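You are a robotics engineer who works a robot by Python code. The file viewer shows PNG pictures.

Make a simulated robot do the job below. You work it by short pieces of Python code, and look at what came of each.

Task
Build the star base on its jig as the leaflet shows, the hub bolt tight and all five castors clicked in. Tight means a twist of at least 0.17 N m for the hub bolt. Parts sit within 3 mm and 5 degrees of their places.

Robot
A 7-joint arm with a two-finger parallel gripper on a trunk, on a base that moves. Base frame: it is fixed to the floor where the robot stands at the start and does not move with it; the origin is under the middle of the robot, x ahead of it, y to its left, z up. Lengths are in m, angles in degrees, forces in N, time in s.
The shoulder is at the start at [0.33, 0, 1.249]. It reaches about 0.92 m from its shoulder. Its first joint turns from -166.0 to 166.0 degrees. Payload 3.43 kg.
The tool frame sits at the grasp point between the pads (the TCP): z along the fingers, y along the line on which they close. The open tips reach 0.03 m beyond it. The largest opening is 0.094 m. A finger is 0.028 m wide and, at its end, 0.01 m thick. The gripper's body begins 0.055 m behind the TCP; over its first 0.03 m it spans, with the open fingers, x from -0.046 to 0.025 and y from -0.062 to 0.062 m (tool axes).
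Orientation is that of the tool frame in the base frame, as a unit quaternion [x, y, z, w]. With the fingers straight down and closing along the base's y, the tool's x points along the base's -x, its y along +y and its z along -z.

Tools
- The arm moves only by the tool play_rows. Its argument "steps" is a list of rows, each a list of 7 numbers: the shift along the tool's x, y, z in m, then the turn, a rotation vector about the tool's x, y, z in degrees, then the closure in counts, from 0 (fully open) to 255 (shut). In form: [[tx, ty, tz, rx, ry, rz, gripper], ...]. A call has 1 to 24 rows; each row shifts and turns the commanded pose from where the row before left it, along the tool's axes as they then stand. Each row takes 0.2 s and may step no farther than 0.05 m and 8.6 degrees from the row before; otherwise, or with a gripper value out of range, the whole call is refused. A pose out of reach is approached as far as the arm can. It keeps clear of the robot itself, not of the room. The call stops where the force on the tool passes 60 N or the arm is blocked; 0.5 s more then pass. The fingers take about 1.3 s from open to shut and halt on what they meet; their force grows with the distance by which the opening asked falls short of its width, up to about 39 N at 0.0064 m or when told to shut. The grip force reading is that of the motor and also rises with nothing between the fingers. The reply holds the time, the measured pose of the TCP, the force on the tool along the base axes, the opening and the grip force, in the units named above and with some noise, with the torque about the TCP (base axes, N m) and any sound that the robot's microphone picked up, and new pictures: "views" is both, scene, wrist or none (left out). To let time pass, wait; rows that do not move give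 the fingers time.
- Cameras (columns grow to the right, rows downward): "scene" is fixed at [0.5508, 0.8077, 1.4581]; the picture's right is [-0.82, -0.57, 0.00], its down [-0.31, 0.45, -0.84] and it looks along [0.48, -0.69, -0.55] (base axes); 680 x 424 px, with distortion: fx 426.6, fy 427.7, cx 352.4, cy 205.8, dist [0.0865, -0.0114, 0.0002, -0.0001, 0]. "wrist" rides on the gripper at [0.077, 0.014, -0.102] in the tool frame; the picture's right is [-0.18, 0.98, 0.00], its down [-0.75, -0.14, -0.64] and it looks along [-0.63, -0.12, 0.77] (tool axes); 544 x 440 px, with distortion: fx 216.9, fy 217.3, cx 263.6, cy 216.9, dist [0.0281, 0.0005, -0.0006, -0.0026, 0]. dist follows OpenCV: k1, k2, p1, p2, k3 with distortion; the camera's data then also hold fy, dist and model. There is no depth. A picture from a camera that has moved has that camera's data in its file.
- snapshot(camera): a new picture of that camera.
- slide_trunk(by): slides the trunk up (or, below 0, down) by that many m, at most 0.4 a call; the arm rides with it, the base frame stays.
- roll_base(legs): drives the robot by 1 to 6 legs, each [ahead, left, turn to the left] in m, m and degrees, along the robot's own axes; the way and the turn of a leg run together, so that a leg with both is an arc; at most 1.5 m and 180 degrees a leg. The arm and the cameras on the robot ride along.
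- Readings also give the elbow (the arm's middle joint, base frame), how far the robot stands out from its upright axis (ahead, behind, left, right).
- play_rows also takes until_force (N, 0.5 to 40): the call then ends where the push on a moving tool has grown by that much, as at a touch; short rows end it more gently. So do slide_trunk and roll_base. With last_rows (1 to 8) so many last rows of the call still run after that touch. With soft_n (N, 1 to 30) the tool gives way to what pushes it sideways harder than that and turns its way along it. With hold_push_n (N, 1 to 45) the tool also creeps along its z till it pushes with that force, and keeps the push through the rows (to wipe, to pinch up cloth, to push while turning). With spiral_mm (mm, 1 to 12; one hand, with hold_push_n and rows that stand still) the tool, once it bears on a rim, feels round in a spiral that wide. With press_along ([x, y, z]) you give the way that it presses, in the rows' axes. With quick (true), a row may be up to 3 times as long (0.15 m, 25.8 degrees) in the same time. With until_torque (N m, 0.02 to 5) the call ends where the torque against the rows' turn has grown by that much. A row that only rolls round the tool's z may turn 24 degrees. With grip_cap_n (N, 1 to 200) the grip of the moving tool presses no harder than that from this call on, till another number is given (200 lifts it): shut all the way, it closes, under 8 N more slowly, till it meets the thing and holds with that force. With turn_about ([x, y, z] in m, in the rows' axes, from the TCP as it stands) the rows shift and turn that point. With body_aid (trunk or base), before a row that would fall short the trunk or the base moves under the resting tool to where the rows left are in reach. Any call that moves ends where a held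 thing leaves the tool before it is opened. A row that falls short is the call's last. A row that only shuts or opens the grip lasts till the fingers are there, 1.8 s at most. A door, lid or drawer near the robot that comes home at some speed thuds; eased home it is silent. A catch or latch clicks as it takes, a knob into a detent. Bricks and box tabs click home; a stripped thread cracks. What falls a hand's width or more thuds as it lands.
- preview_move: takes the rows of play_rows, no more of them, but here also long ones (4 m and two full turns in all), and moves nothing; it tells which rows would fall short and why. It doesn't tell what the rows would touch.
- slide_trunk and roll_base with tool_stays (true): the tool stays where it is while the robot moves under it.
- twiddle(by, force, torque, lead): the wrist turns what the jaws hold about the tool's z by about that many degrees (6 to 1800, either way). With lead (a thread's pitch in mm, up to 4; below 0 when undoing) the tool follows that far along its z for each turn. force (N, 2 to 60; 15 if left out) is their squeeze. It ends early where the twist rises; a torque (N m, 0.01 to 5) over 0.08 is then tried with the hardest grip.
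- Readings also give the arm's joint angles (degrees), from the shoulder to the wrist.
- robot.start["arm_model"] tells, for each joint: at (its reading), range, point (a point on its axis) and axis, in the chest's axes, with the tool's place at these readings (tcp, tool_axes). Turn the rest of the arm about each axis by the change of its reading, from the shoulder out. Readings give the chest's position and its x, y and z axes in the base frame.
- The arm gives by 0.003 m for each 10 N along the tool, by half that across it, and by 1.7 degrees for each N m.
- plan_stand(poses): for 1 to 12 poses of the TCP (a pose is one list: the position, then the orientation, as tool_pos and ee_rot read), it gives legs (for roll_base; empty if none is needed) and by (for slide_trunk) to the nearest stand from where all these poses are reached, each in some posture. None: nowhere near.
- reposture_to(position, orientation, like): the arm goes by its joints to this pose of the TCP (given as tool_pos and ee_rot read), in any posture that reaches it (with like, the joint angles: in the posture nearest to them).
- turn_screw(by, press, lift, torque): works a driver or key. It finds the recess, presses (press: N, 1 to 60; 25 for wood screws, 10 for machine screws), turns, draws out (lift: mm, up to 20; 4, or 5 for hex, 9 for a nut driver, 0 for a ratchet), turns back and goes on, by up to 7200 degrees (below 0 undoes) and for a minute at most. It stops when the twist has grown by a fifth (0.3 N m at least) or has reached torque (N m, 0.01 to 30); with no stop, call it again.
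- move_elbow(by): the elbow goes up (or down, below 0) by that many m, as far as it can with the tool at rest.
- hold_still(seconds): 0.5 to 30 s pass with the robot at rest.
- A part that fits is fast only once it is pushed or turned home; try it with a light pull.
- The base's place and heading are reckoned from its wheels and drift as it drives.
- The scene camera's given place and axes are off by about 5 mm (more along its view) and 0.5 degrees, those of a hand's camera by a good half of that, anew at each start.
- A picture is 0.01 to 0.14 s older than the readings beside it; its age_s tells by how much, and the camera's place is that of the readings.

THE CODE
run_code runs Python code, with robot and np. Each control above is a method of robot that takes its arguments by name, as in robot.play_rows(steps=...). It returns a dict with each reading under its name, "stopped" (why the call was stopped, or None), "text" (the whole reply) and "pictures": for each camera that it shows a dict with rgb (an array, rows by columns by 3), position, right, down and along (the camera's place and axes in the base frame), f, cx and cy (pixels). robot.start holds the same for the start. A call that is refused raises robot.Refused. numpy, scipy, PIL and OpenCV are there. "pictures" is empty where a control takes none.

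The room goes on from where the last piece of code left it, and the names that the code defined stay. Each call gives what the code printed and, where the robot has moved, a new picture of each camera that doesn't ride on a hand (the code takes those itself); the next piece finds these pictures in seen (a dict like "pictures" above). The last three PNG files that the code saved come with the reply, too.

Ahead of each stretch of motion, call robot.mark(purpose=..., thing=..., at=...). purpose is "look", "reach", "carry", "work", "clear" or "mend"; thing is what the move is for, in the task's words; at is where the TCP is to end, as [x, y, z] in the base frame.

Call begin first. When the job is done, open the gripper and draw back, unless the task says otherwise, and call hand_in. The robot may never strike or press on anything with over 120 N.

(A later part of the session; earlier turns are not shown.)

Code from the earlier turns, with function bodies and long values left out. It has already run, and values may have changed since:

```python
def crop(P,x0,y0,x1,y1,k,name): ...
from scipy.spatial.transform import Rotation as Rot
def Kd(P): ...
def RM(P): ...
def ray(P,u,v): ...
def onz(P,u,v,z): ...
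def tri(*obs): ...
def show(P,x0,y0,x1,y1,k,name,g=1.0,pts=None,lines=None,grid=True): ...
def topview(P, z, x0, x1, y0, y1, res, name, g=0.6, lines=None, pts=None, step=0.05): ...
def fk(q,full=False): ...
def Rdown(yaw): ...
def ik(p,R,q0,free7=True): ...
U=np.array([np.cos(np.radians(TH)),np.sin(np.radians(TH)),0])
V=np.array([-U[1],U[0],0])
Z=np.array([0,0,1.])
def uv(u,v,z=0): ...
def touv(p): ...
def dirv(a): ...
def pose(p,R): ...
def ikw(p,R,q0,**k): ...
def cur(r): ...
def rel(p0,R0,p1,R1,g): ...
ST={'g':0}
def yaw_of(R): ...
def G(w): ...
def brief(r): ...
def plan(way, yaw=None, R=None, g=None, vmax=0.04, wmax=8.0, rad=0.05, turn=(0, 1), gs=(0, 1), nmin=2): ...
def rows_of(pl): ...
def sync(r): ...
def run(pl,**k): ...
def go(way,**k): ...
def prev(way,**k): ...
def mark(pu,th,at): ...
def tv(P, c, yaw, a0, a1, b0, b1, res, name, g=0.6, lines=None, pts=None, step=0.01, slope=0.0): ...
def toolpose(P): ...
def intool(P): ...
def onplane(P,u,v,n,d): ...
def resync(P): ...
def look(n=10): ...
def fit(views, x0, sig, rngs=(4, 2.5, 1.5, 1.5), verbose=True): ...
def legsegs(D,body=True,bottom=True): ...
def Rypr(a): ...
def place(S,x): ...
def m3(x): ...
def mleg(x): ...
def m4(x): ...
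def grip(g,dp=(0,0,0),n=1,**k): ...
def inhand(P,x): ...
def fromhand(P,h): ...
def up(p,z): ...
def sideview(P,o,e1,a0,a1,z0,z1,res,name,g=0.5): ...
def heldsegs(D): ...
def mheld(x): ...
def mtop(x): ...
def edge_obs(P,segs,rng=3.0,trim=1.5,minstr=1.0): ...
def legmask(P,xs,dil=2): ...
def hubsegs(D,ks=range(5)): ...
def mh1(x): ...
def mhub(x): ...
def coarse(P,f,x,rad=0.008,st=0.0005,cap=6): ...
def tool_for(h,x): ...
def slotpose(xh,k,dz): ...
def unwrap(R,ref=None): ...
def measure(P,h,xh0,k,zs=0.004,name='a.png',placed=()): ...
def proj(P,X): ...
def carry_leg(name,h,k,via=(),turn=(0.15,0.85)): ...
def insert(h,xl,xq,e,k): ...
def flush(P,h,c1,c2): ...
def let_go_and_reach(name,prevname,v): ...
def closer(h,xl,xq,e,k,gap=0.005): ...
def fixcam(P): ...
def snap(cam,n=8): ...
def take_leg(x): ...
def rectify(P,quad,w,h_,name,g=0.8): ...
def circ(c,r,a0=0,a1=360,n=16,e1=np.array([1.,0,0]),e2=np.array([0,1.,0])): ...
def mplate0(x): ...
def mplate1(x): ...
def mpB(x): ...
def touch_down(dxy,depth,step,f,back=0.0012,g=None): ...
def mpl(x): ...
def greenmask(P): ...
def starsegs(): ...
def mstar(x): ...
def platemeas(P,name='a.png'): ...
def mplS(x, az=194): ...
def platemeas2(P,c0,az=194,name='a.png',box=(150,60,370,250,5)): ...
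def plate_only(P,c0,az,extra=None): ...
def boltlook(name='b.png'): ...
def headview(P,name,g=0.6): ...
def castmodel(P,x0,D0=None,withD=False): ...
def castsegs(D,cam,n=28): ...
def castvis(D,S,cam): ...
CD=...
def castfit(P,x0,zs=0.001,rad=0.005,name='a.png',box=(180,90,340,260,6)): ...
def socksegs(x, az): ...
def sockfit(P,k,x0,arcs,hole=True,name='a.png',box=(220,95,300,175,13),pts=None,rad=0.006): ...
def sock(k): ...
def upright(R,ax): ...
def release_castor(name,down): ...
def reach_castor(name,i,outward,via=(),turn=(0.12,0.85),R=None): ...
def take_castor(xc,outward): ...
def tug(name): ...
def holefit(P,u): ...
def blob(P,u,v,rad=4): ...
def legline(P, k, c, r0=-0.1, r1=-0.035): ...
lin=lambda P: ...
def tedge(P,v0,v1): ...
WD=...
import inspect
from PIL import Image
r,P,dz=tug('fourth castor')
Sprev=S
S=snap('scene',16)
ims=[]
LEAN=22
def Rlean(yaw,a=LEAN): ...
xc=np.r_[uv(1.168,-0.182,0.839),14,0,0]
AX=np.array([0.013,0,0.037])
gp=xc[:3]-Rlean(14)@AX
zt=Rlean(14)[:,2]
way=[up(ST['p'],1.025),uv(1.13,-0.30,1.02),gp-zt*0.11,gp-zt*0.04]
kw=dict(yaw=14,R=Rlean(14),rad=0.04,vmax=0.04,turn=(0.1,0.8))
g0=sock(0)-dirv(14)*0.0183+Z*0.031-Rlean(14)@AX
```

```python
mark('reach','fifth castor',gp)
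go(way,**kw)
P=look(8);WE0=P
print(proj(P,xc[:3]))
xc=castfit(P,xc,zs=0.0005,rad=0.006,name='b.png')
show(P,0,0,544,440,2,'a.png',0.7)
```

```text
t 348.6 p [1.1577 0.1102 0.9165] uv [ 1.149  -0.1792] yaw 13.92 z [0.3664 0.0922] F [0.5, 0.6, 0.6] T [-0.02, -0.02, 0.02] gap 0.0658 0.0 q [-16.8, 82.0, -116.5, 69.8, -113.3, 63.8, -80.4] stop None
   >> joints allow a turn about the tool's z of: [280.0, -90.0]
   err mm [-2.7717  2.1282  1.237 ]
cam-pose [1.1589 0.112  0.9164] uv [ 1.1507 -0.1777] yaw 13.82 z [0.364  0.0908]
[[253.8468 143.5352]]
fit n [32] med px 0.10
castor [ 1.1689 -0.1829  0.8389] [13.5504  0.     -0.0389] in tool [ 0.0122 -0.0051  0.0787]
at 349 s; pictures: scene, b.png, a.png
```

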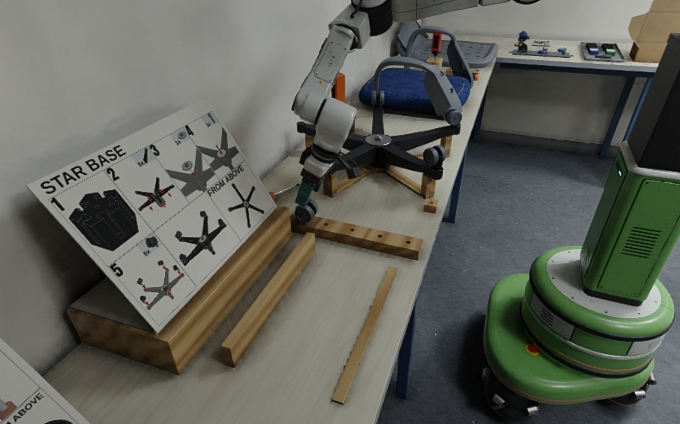

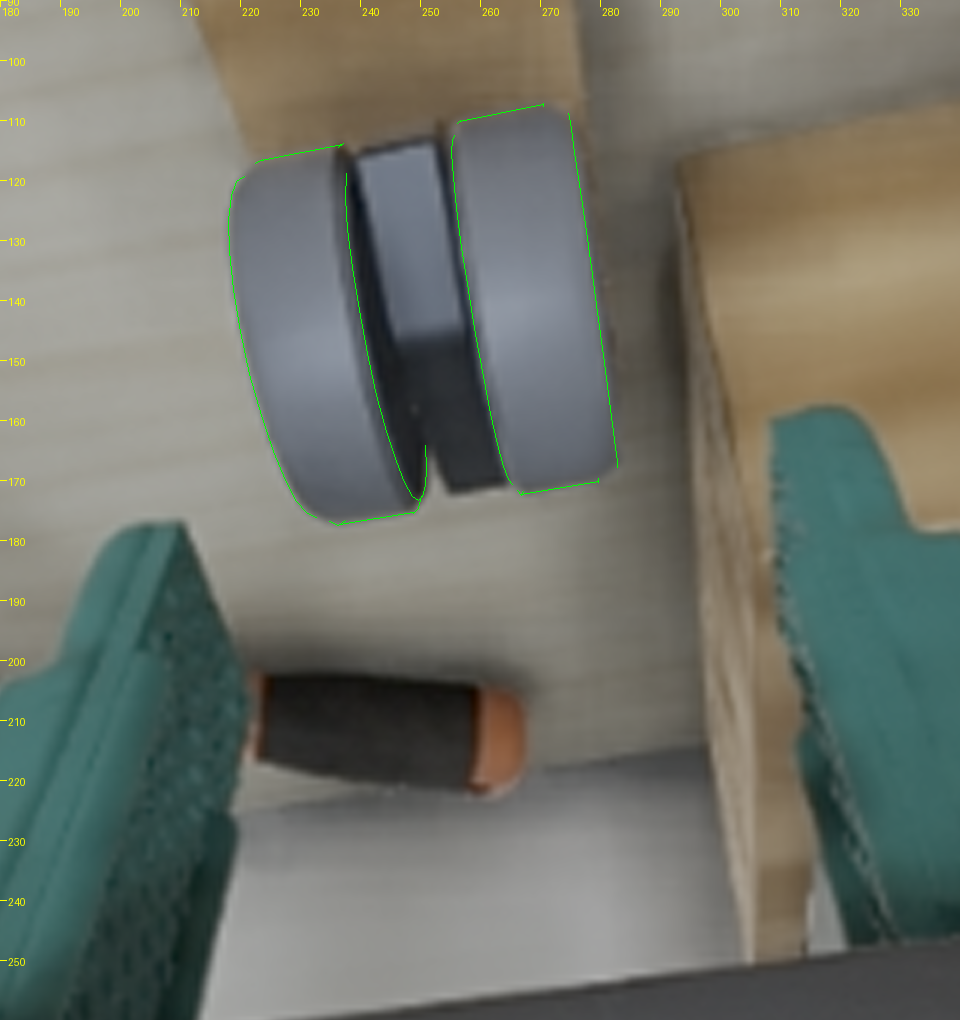

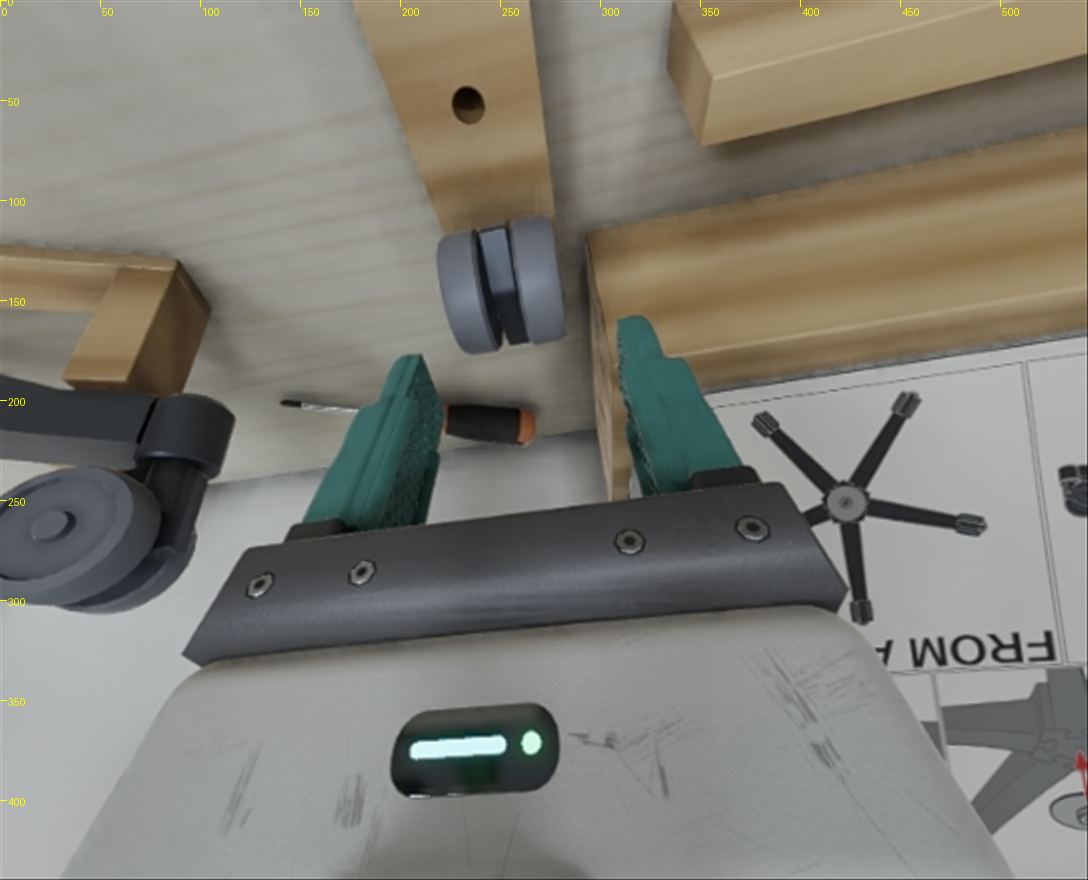

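```python
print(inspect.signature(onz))
print('block foot',touv(onz(P,293,116,0.7775)),touv(onz(P,450,78,0.7775)))
h4=holefit(P,1.114);print('hole',touv(h4[:3]),h4[3])
gp=xc[:3]-Rlean(13.8)@AX-V*0.0005
for c in [(-0.014,0.043,0.0345),(0.014,0.043,0.0345),(-0.014,0.05,0.0)]: print(touv(gp+Rlean(13.8)@np.array(c)))
```

```text
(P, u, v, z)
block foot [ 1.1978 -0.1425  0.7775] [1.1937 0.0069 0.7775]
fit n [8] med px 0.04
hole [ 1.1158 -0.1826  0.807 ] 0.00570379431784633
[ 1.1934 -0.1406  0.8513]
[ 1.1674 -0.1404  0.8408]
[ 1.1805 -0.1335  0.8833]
at 349 s; pictures: none, as the robot has not moved
```

```python
for z in [0.84,0.85,0.86,0.87]:
    print(z,touv(onz(P,350,178,z)),touv(onz(P,306,184,z)),touv(onz(S,288,207,z)))
print(touv(onz(S,291.5,234.5,0.7775)))
show(P,280,100,400,230,8,'a.png',0.9)
```

```text
0.84 [ 1.2386 -0.0922  0.84  ] [ 1.2362 -0.139   0.84  ] [ 1.2193 -0.181   0.84  ]
0.85 [ 1.2243 -0.097   0.85  ] [ 1.2221 -0.1405  0.85  ] [ 1.2115 -0.1676  0.85  ]
0.86 [ 1.2101 -0.1019  0.86  ] [ 1.208 -0.142  0.86 ] [ 1.2036 -0.1542  0.86  ]
0.87 [ 1.1958 -0.1067  0.87  ] [ 1.1939 -0.1436  0.87  ] [ 1.1957 -0.1408  0.87  ]
[ 1.1982 -0.1492  0.7775]
at 349 s; pictures: a.png
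```

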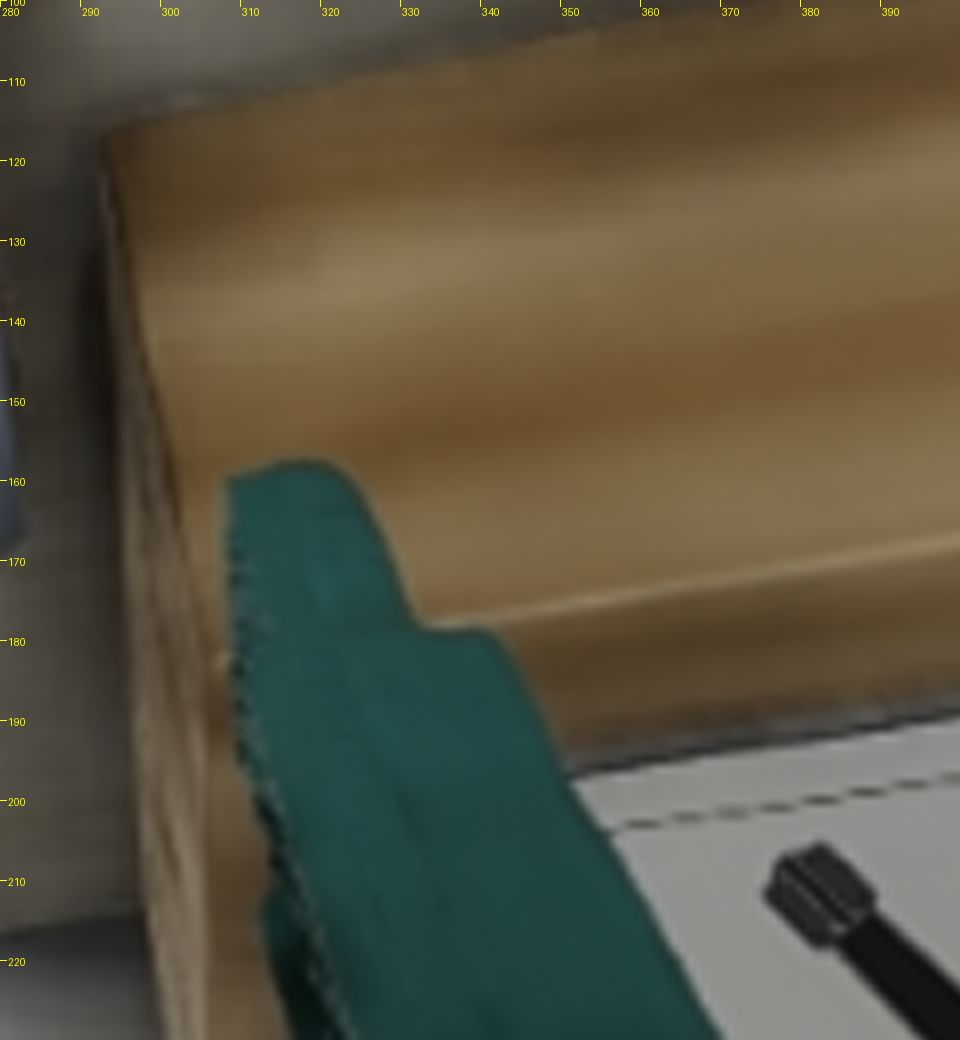

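```python
AX=np.array([0.012,0,0.037]);Rg=Rlean(13.8);gp=xc[:3]-Rg@AX-V*0.0005
mark('reach','fifth castor',gp)
r=go([gp-Rg[:,2]*0.026,gp],yaw=13.8,R=Rg,g=G(0.059),vmax=0.011,turn=(0,0.5),rad=0.01)
P=look(4);x=castfit(P,xc,zs=0.0005,rad=0.003,name=None);hi=inhand(P,x)[0]
if abs(hi[1])<0.003 and abs(hi[0]-0.012)<0.004 and not r['stopped']:
    r=grip(255);P=look(8);WE1=P;x=castfit(P,x,zs=0.0005,rad=0.003,name='b.png');hc_=inhand(P,x);xg=x.copy()
    h4b=holefit(P,1.115);print('hole',touv(h4b[:3]))
    SE0=snap('scene',8)
```

```text
t 350.1 p [1.1748 0.1086 0.8794] uv [ 1.1652 -0.1849] yaw 13.91 z [0.3646 0.092 ] F [0.4, -0.1, 0.3] T [0.0, 0.0, 0.0] gap 0.0587 0.1 q [-17.3, 78.1, -117.7, 63.7, -114.4, 60.0, -83.3] stop None
   >> joints allow a turn about the tool's z of: [280.0, -90.0]
   err mm [-0.5296 -1.7239  1.7414]
cam-pose [1.1748 0.108  0.8789] uv [ 1.165  -0.1855] yaw 13.89 z [0.3659 0.0903]
fit n [38] med px 0.20
castor [ 1.1687 -0.1839  0.8386] [13.6002  0.     -0.0492] in tool [0.0118 0.0016 0.0388]
t 351.5 p [1.1747 0.1081 0.8796] uv [ 1.165  -0.1854] yaw 13.92 z [0.3609 0.0895] F [-0.2, -1.5, 2.2] T [-0.05, -0.01, 0.02] gap 0.0458 39.5 q [-17.3, 78.1, -117.6, 63.7, -114.2, 60.2, -83.5] stop None
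   >> mean force: [-0.35, -0.27, 0.56]
   >> joints allow a turn about the tool's z of: [280.0, -90.0]
   err mm [-0.0594  0.0806  0.6745]
cam-pose [1.1734 0.1094 0.8804] uv [ 1.1641 -0.1838] yaw 13.90 z [0.3627 0.0891]
fit n [30] med px 0.15
castor [ 1.1688 -0.1836  0.8391] [14.0722  0.      0.5108] in tool [0.011  0.0003 0.0401]
fit n [12] med px 0.05
hole [ 1.1155 -0.1823  0.807 ]
at 352 s; pictures: scene, b.png
```

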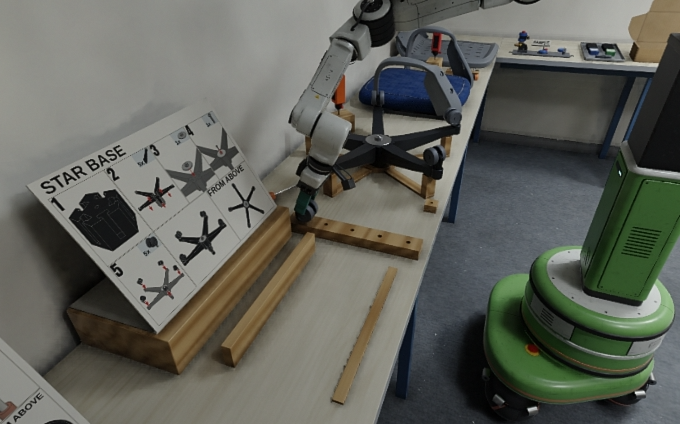

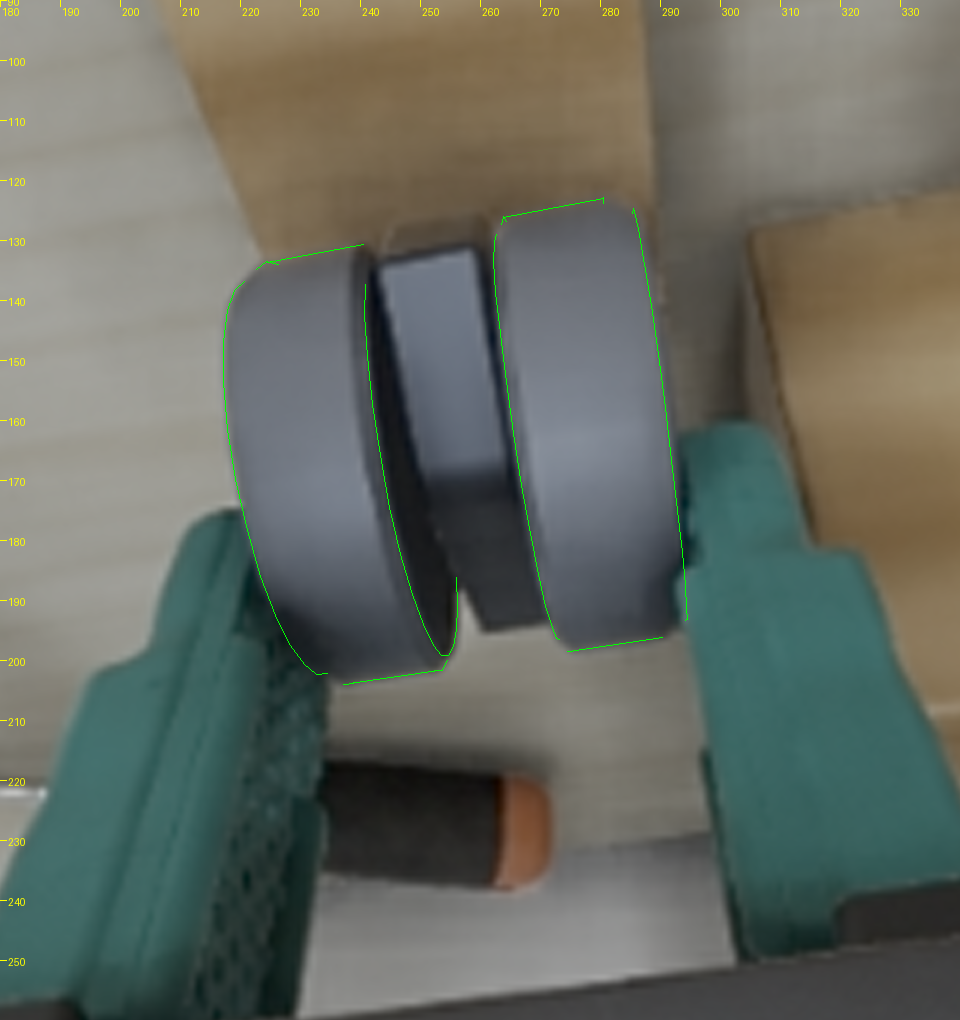

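```python
p,R=toolpose(WE1)
tipA=R.T@(h4b[:3]+0.074*dirv(13.95)-0.0195*Z-p);tipB=hc_[0]+R.T@(0.0183*dirv(14)-0.052*Z);print(tipA,tipB)
axC=R.T@(-Z);tipC=(tipA+tipB)/2;tipC[1]=tipB[1]
Rc=R.copy()
g0=sock(0)+Z*0.045-Rc@tipC-U*0.006;print(touv(g0))
mark('carry','fifth castor',sock(0)+Z*0.006-Rc@tipC)
p0=ST['p'].copy()
pl1=[(p0+Z*d,Rc,255,ST['yaw']) for d in (0.003,0.009,0.018,0.030)]
keep=dict(ST);ST['p']=p0+Z*0.03;ST['R']=Rc
pl2=plan([up(p0,0.975),uv(1.235,-0.275,1.045),uv(1.30,-0.47,1.05),g0],yaw=ST['yaw'],R=Rc,vmax=0.035,rad=0.05)
ST.update(keep)
pl=pl1+pl2;print(len(pl),robot.preview_move(steps=rows_of(pl[:24]))['text'])
r=run(pl)
P=look(8);WE2=P;SE1=snap('scene',16)
x=castfit(P,fromhand(P,hc_),zs=0.0005,rad=0,name=None)
tip=ST['p']+ST['R']@tipC;print(touv(tip),touv(sock(0)),proj(P,sock(0)),proj(SE1,sock(0)))
show(P,190,70,330,220,6,'a.png',0.55,pts=[sock(0)])
show(SE1,280,85,330,140,18,'b.png',0.55)
```

```text
[0.0111 0.0013 0.0957] [0.0135 0.0003 0.0952]
[ 1.3451 -0.6099  1.0279]
22 every row is in reach
t 356.3 p [ 1.4565 -0.2624  1.0263] uv [ 1.3466 -0.614 ] yaw 13.89 z [0.3606 0.0915] F [-0.4, 0.3, -1.0] T [-0.01, 0.01, 0.01] gap 0.0458 38.8 q [40.4, 94.5, -115.3, 80.4, -97.8, 49.4, -133.6] stop None
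   >> joints allow a turn about the tool's z of: [340.0, -30.0]
   err mm [ 2.4524 -3.646  -1.6287]
cam-pose [ 1.455  -0.2614  1.0256] uv [ 1.3453 -0.6127] yaw 13.92 z [0.362  0.0915]
fit n [30] med px 0.15
castor [ 1.3491 -0.612   0.9849] [13.9981  0.007   1.15  ] in tool [0.0117 0.0006 0.0391]
[ 1.3695 -0.6123  0.9324] [ 1.3753 -0.6098  0.8898] [[260.4192 110.122 ]] [[303.8441 122.6423]]
at 356 s; pictures: scene, a.png, b.png
```

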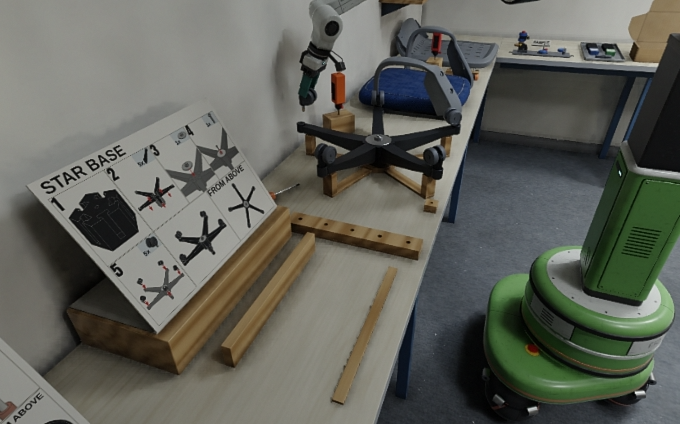

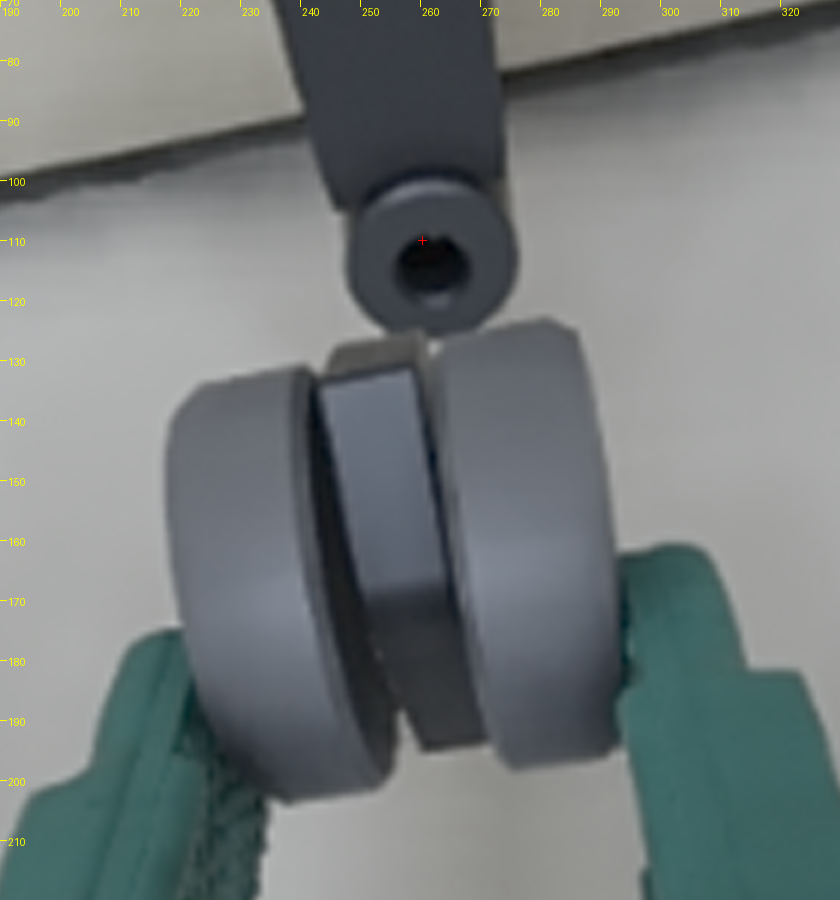

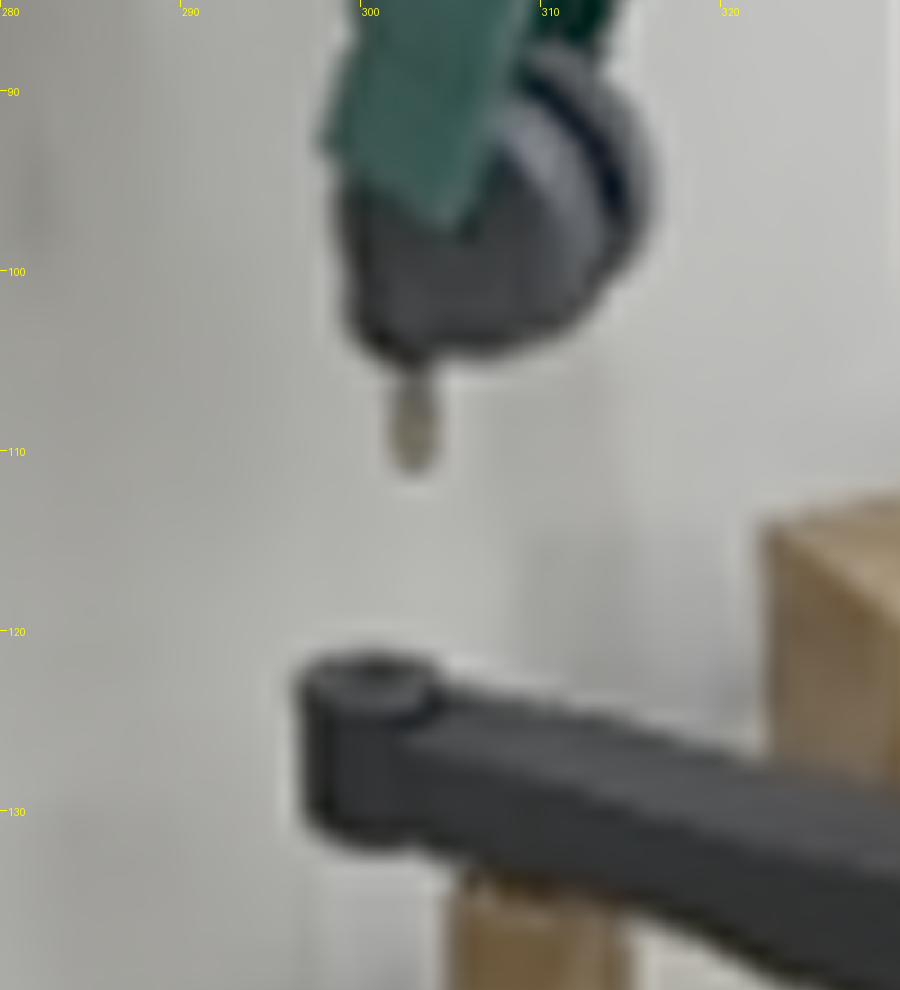

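```python
xk=sockfit(P,0,sock(0)+U*0.004,[(50,120),(-120,-50)],box=(235,90,290,135,16),rad=0.004)
hk=onz(P,262.0,114.3,0.8895);print('hole',touv(hk))
a=np.asarray(SE1['rgb'],float)
b=a[:,:,2]
for y in (107,108,109,110):
    w=np.clip(np.mean(b[y,[298,299,307,308]])-b[y,300:307],0,None);print(y,(w*np.arange(300,307)).sum()/w.sum(),w.sum())
g=a.mean(2)
for y in (121,122,123,124,126,128): print(y,np.round(g[y,294:308]).astype(int))
print('pred tip',proj(SE1,tip),'pred sock',proj(SE1,xk[:3]),'per mm U',proj(SE1,xk[:3]+U*0.001)-proj(SE1,xk[:3]),'V',proj(SE1,xk[:3]+V*0.001)-proj(SE1,xk[:3]),'Z',proj(SE1,xk[:3]+Z*0.001)-proj(SE1,xk[:3]))
```

```text
fit n [6] med px 0.08
socket [ 1.4885 -0.2492  0.8898  0.0154] [ 1.3808 -0.6091  0.8898]
hole [ 1.3805 -0.6091  0.8895]
107 302.8966497158241 208.9375
108 303.0014762326543 211.6875
109 302.9324489173529 204.9375
110 302.9989990824923 187.328125
121 [129 132 136 134 117 107  93  88 104 120 134 143 140 135]
122 [131 134 122  80  41  35  25  18  25  38  65 134 146 140]
123 [131 135  99  34  34  31  25  22  27  36  30  61  77 100]
124 [130 135 103  21  16  25  28  30  34  28   9  18  26  36]
126 [127 131 124  27   8  12  14  14  14  23  28  31  31  32]
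128 [124 129 130  29   9  12  14  15  13  13  14  15  16  17]
pred tip [[304.8857 110.6779]] pred sock [[302.3095 122.4952]] per mm U [[-0.2616 -0.0395]] V [[-0.1262  0.1041]] Z [[-0.0195 -0.2749]]
at 356 s; pictures: a.png
```

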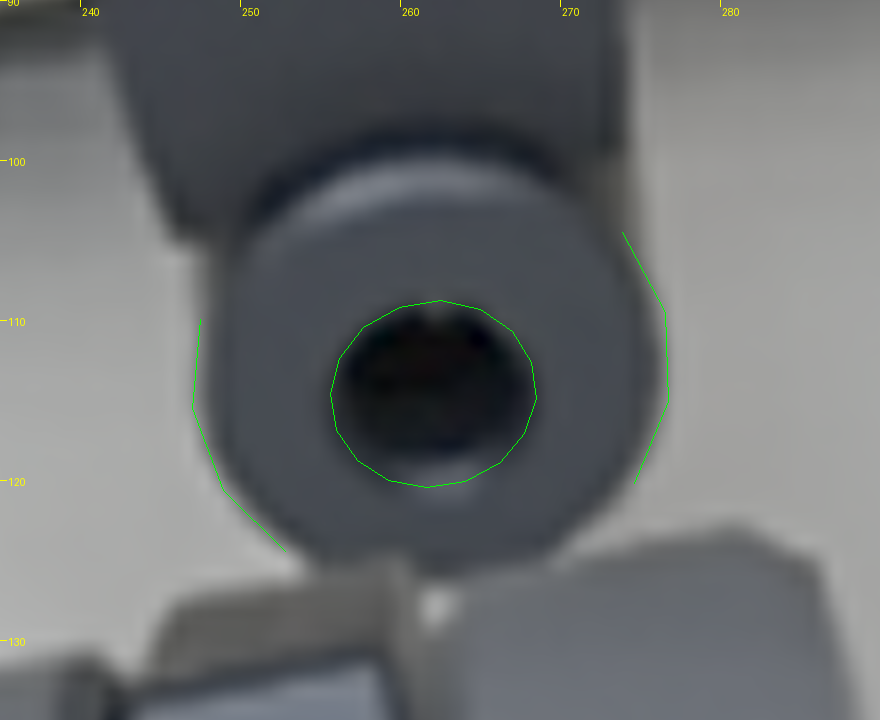

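```python
x0k=xk.copy();tgt=xk[:3]+Z*0.007-Rc@tipC
mark('carry','fifth castor',tgt)
r=go([tgt+Z*0.014,tgt],yaw=ST['yaw'],R=Rc,vmax=0.012,rad=0.01)
P=look(8);WE3=P;SE2=snap('scene',16)
tip=ST['p']+ST['R']@tipC;e=tip-xk[:3];print('e uvz mm',e@U*1000,e@V*1000,e[2]*1000)
off,L=legline(P,0,xk[:3])
print('pred tip',proj(SE2,tip),'pred sock',proj(SE2,xk[:3]))
b=np.asarray(SE2['rgb'],float)[:,:,2]
for y in (116,117,118,119,120):
    w=np.clip(np.mean(b[y,[295,296,305,306]])-b[y,297:305],0,None);print(y,(w*np.arange(297,305)).sum()/w.sum(),w.sum())
show(P,190,40,330,190,6,'a.png',0.55,pts=[xk[:3]],lines=L)
show(SE2,280,90,330,140,18,'b.png',0.55)
```

```text
t 357.5 p [ 1.4673 -0.2549  0.9895] uv [ 1.3589 -0.6094] yaw 13.89 z [0.3606 0.0915] F [-0.1, 0.2, -1.1] T [-0.04, 0.02, 0.0] gap 0.0458 39.3 q [37.7, 90.4, -116.7, 74.8, -99.1, 47.4, -135.0] stop None
   >> joints allow a turn about the tool's z of: [340.0, -30.0]
   err mm [ 2.2489  0.3413 -0.4287]
cam-pose [ 1.4655 -0.2548  0.9889] uv [ 1.3571 -0.6088] yaw 14.02 z [0.3621 0.0906]
e uvz mm 0.5028719395994524 0.4828219671580357 5.951614566173324
fit n [27] med px 0.06
leg line mm [-0.0045 17.7494 16.1398]
pred tip [[302.0002 120.886 ]] pred sock [[302.3095 122.4952]]
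116 299.5259975816203 206.75
117 299.5254466296352 208.15625
118 299.5672095548317 215.859375
119 299.69415055332604 256.96875
120 299.7194431796006 240.203125
at 358 s; pictures: scene, a.png, b.png
```

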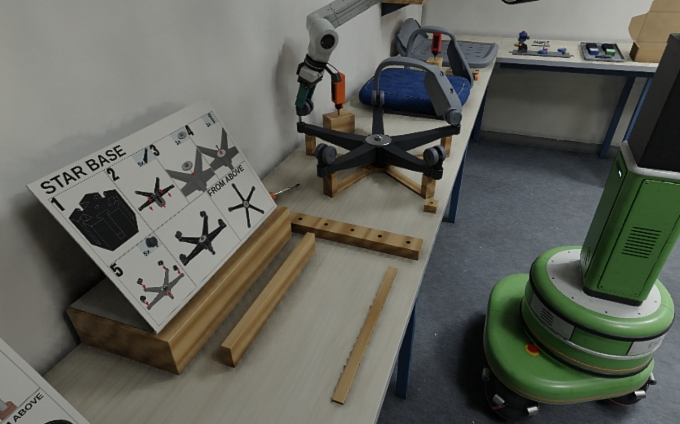

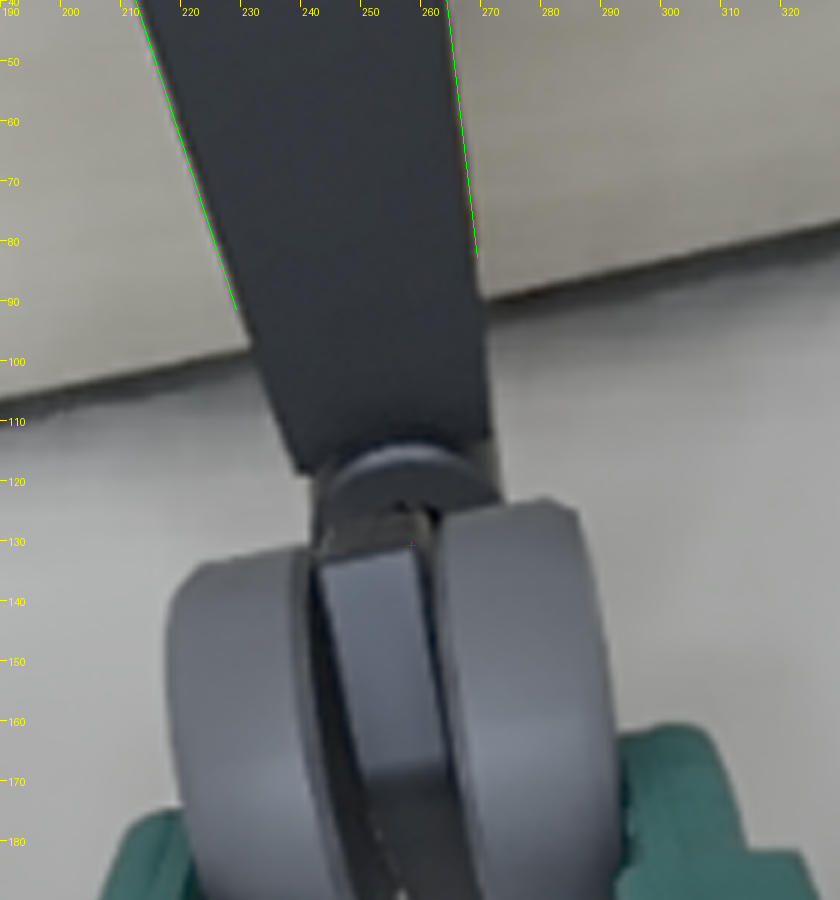

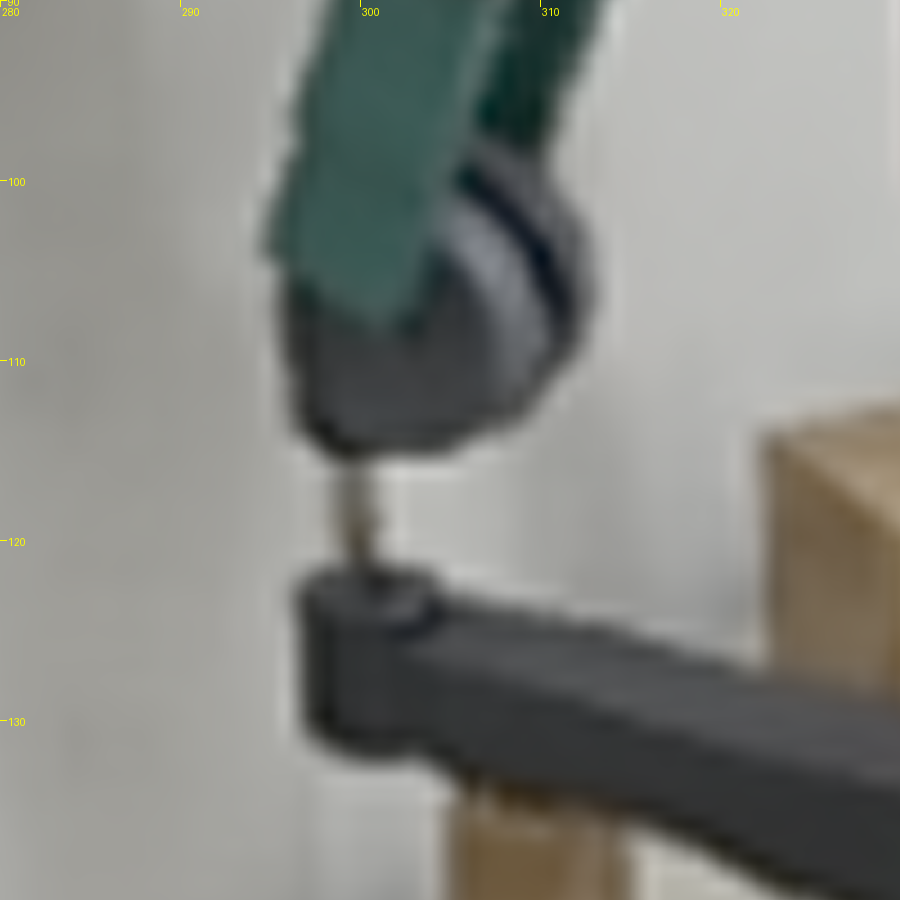

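```python
mark('work','fifth castor',ST['p']-Z*0.027-U*0.0013)
r=touch_down(-U*0.0014-V*0.0004,0.034,0.002,8,back=0)
```

```text
t 361.3 p [ 1.4665 -0.257   0.961 ] uv [ 1.3576 -0.6113] yaw 13.93 z [0.3557 0.087 ] F [1.0, 0.3, 2.3] T [-0.11, 0.24, -0.02] gap 0.0458 38.0 q [36.7, 87.7, -117.9, 72.1, -100.1, 45.9, -135.6] stop stopped in row 17: the force on the tool changed by as much as was asked; the commanded pose now lies on the row's line, as far along as the tool got
   >> joints allow a turn about the tool's z of: [340.0, -30.0]
   >> heard: snap
   >> stopped in row 17: the force on the tool changed by as much as was asked; the commanded pose now lies on the row's line, as far along as the tool got
at 361 s; pictures: scene
```

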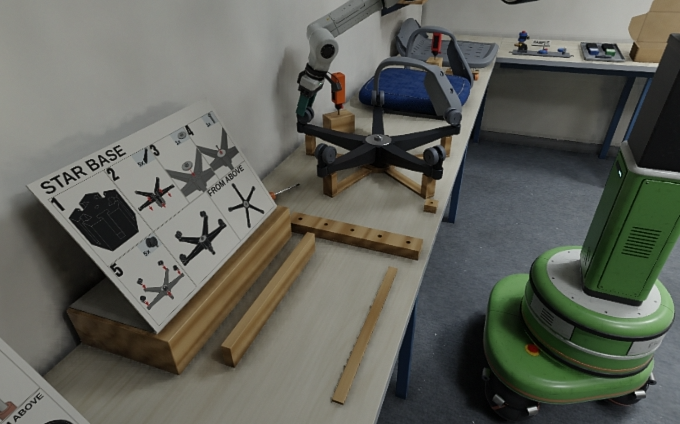

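```python
SE3=snap('scene',12)
r,P,dz=tug('fifth castor')
SE4=snap('scene',12)
ims=[]
for A in [SE3,SE4]:
    a=np.asarray(A['rgb'],float)[98:142,284:328]
    a=np.clip((a/180)**0.55,0,1)*255
    ims.append(np.asarray(Image.fromarray(a.astype(np.uint8)).resize((616,616),Image.BICUBIC)))
Image.fromarray(np.hstack(ims)).save('a.png')
for A in [SE2,SE3,SE4]: print(np.round(np.asarray(A['rgb'],float)[129:136,299:302].mean((1,2))))
```

```text
t 363.2 p [ 1.4656 -0.2565  0.965 ] uv [ 1.3568 -0.6106] yaw 14.29 z [0.359  0.0905] F [-0.1, -0.6, -1.9] T [-0.16, 0.07, 0.08] gap 0.0458 38.6 q [36.9, 88.1, -117.9, 72.8, -100.2, 46.0, -135.3] stop stopped in row 6: the force on the tool changed by as much as was asked; the commanded pose now lies on the row's line, as far along as the tool got
   >> joints allow a turn about the tool's z of: [340.0, -30.0]
   >> stopped in row 6: the force on the tool changed by as much as was asked; the commanded pose now lies on the row's line, as far along as the tool got
cam-pose [ 1.4652 -0.2555  0.9638] uv [ 1.3567 -0.6095] yaw 14.09 z [0.3595 0.0896]
rose mm 2.8
[ 14.  12.  10.  37. 121. 134. 125.]
[ 13.  13.   9.  35. 121. 133. 125.]
[ 13.  10.  28. 102. 137. 132. 127.]
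at 363 s; pictures: scene, a.png
```

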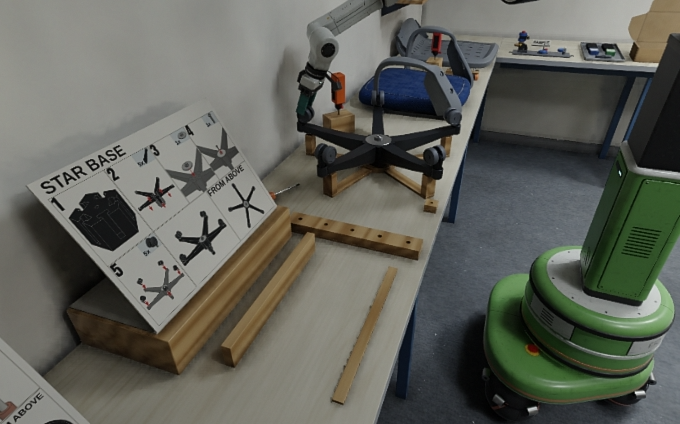

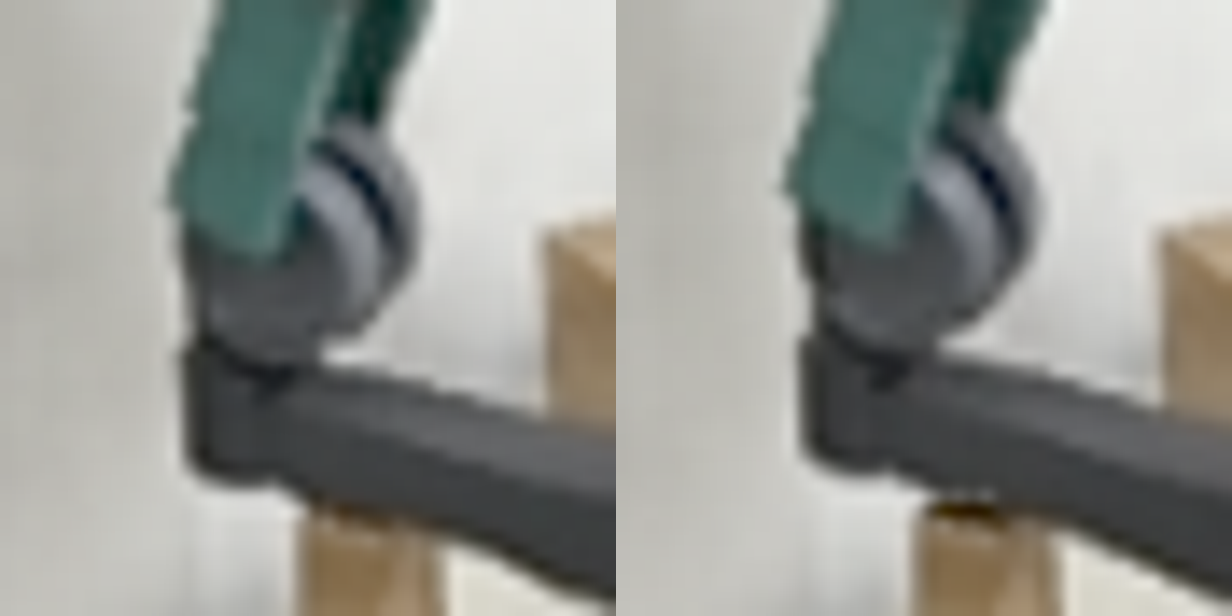

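```python
release_castor('fifth castor',0.0028)
end=uv(1.15,-0.61,1.14);way=[ST['p']-ST['R'][:,2]*0.09,end]
kw=dict(yaw=14,R=Rlean(14,5),g=0,gs=(0.1,1),rad=0.04,vmax=0.035,turn=(0.3,1))
assert prev(way,**kw)
mark('clear','star base',end)
r=go(way,**kw)
P=look(8);SF=snap('scene',24)
show(P,0,0,544,440,2,'a.png',0.65)
show(SF,285,75,480,215,6,'b.png',0.55)
print(np.round(np.asarray(SF['rgb'],float)[129:136,299:302].mean((1,2))))
a0=np.asarray(robot.start['pictures']['scene']['rgb']);print(robot.start['pictures']['scene']['position'],SF['position'])
Image.fromarray(np.vstack([a0.astype(np.uint8),np.asarray(SF['rgb']).astype(np.uint8)])).resize((1020,1272),Image.BICUBIC).save('c.png')
```

```text
t 364.2 p [ 1.4662 -0.257   0.9614] uv [ 1.3573 -0.6112] yaw 14.15 z [0.3607 0.0923] F [-0.6, 0.5, 0.5] T [0.01, 0.01, 0.0] gap 0.066 0.1 q [36.8, 87.7, -118.0, 72.5, -100.4, 45.6, -135.3] stop None
   >> joints allow a turn about the tool's z of: [340.0, -30.0]
   err mm [ 1.0161 -1.4543  0.4244]
11 every row is in reach
t 366.9 p [ 1.264  -0.3095  1.1413] uv [ 1.1484 -0.6121] yaw 14.04 z [0.0861 0.0207] F [-0.4, -0.3, 0.5] T [0.04, 0.03, 0.03] gap 0.0938 0.1 q [57.0, 108.8, -104.6, 114.6, -82.6, 66.5, -125.4] stop None
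   >> joints allow a turn about the tool's z of: [170.0, -40.0]
   err mm [-1.0375 -2.4493  1.3   ]
cam-pose [ 1.2649 -0.3068  1.1428] uv [ 1.1499 -0.6098] yaw 14.13 z [0.0884 0.0179]
[ 12.  13.   9.  30. 113. 126. 119.]
[0.5508 0.8077 1.4581] [0.5508 0.8077 1.4581]
at 367 s; pictures: scene, a.png, b.png, c.png
```

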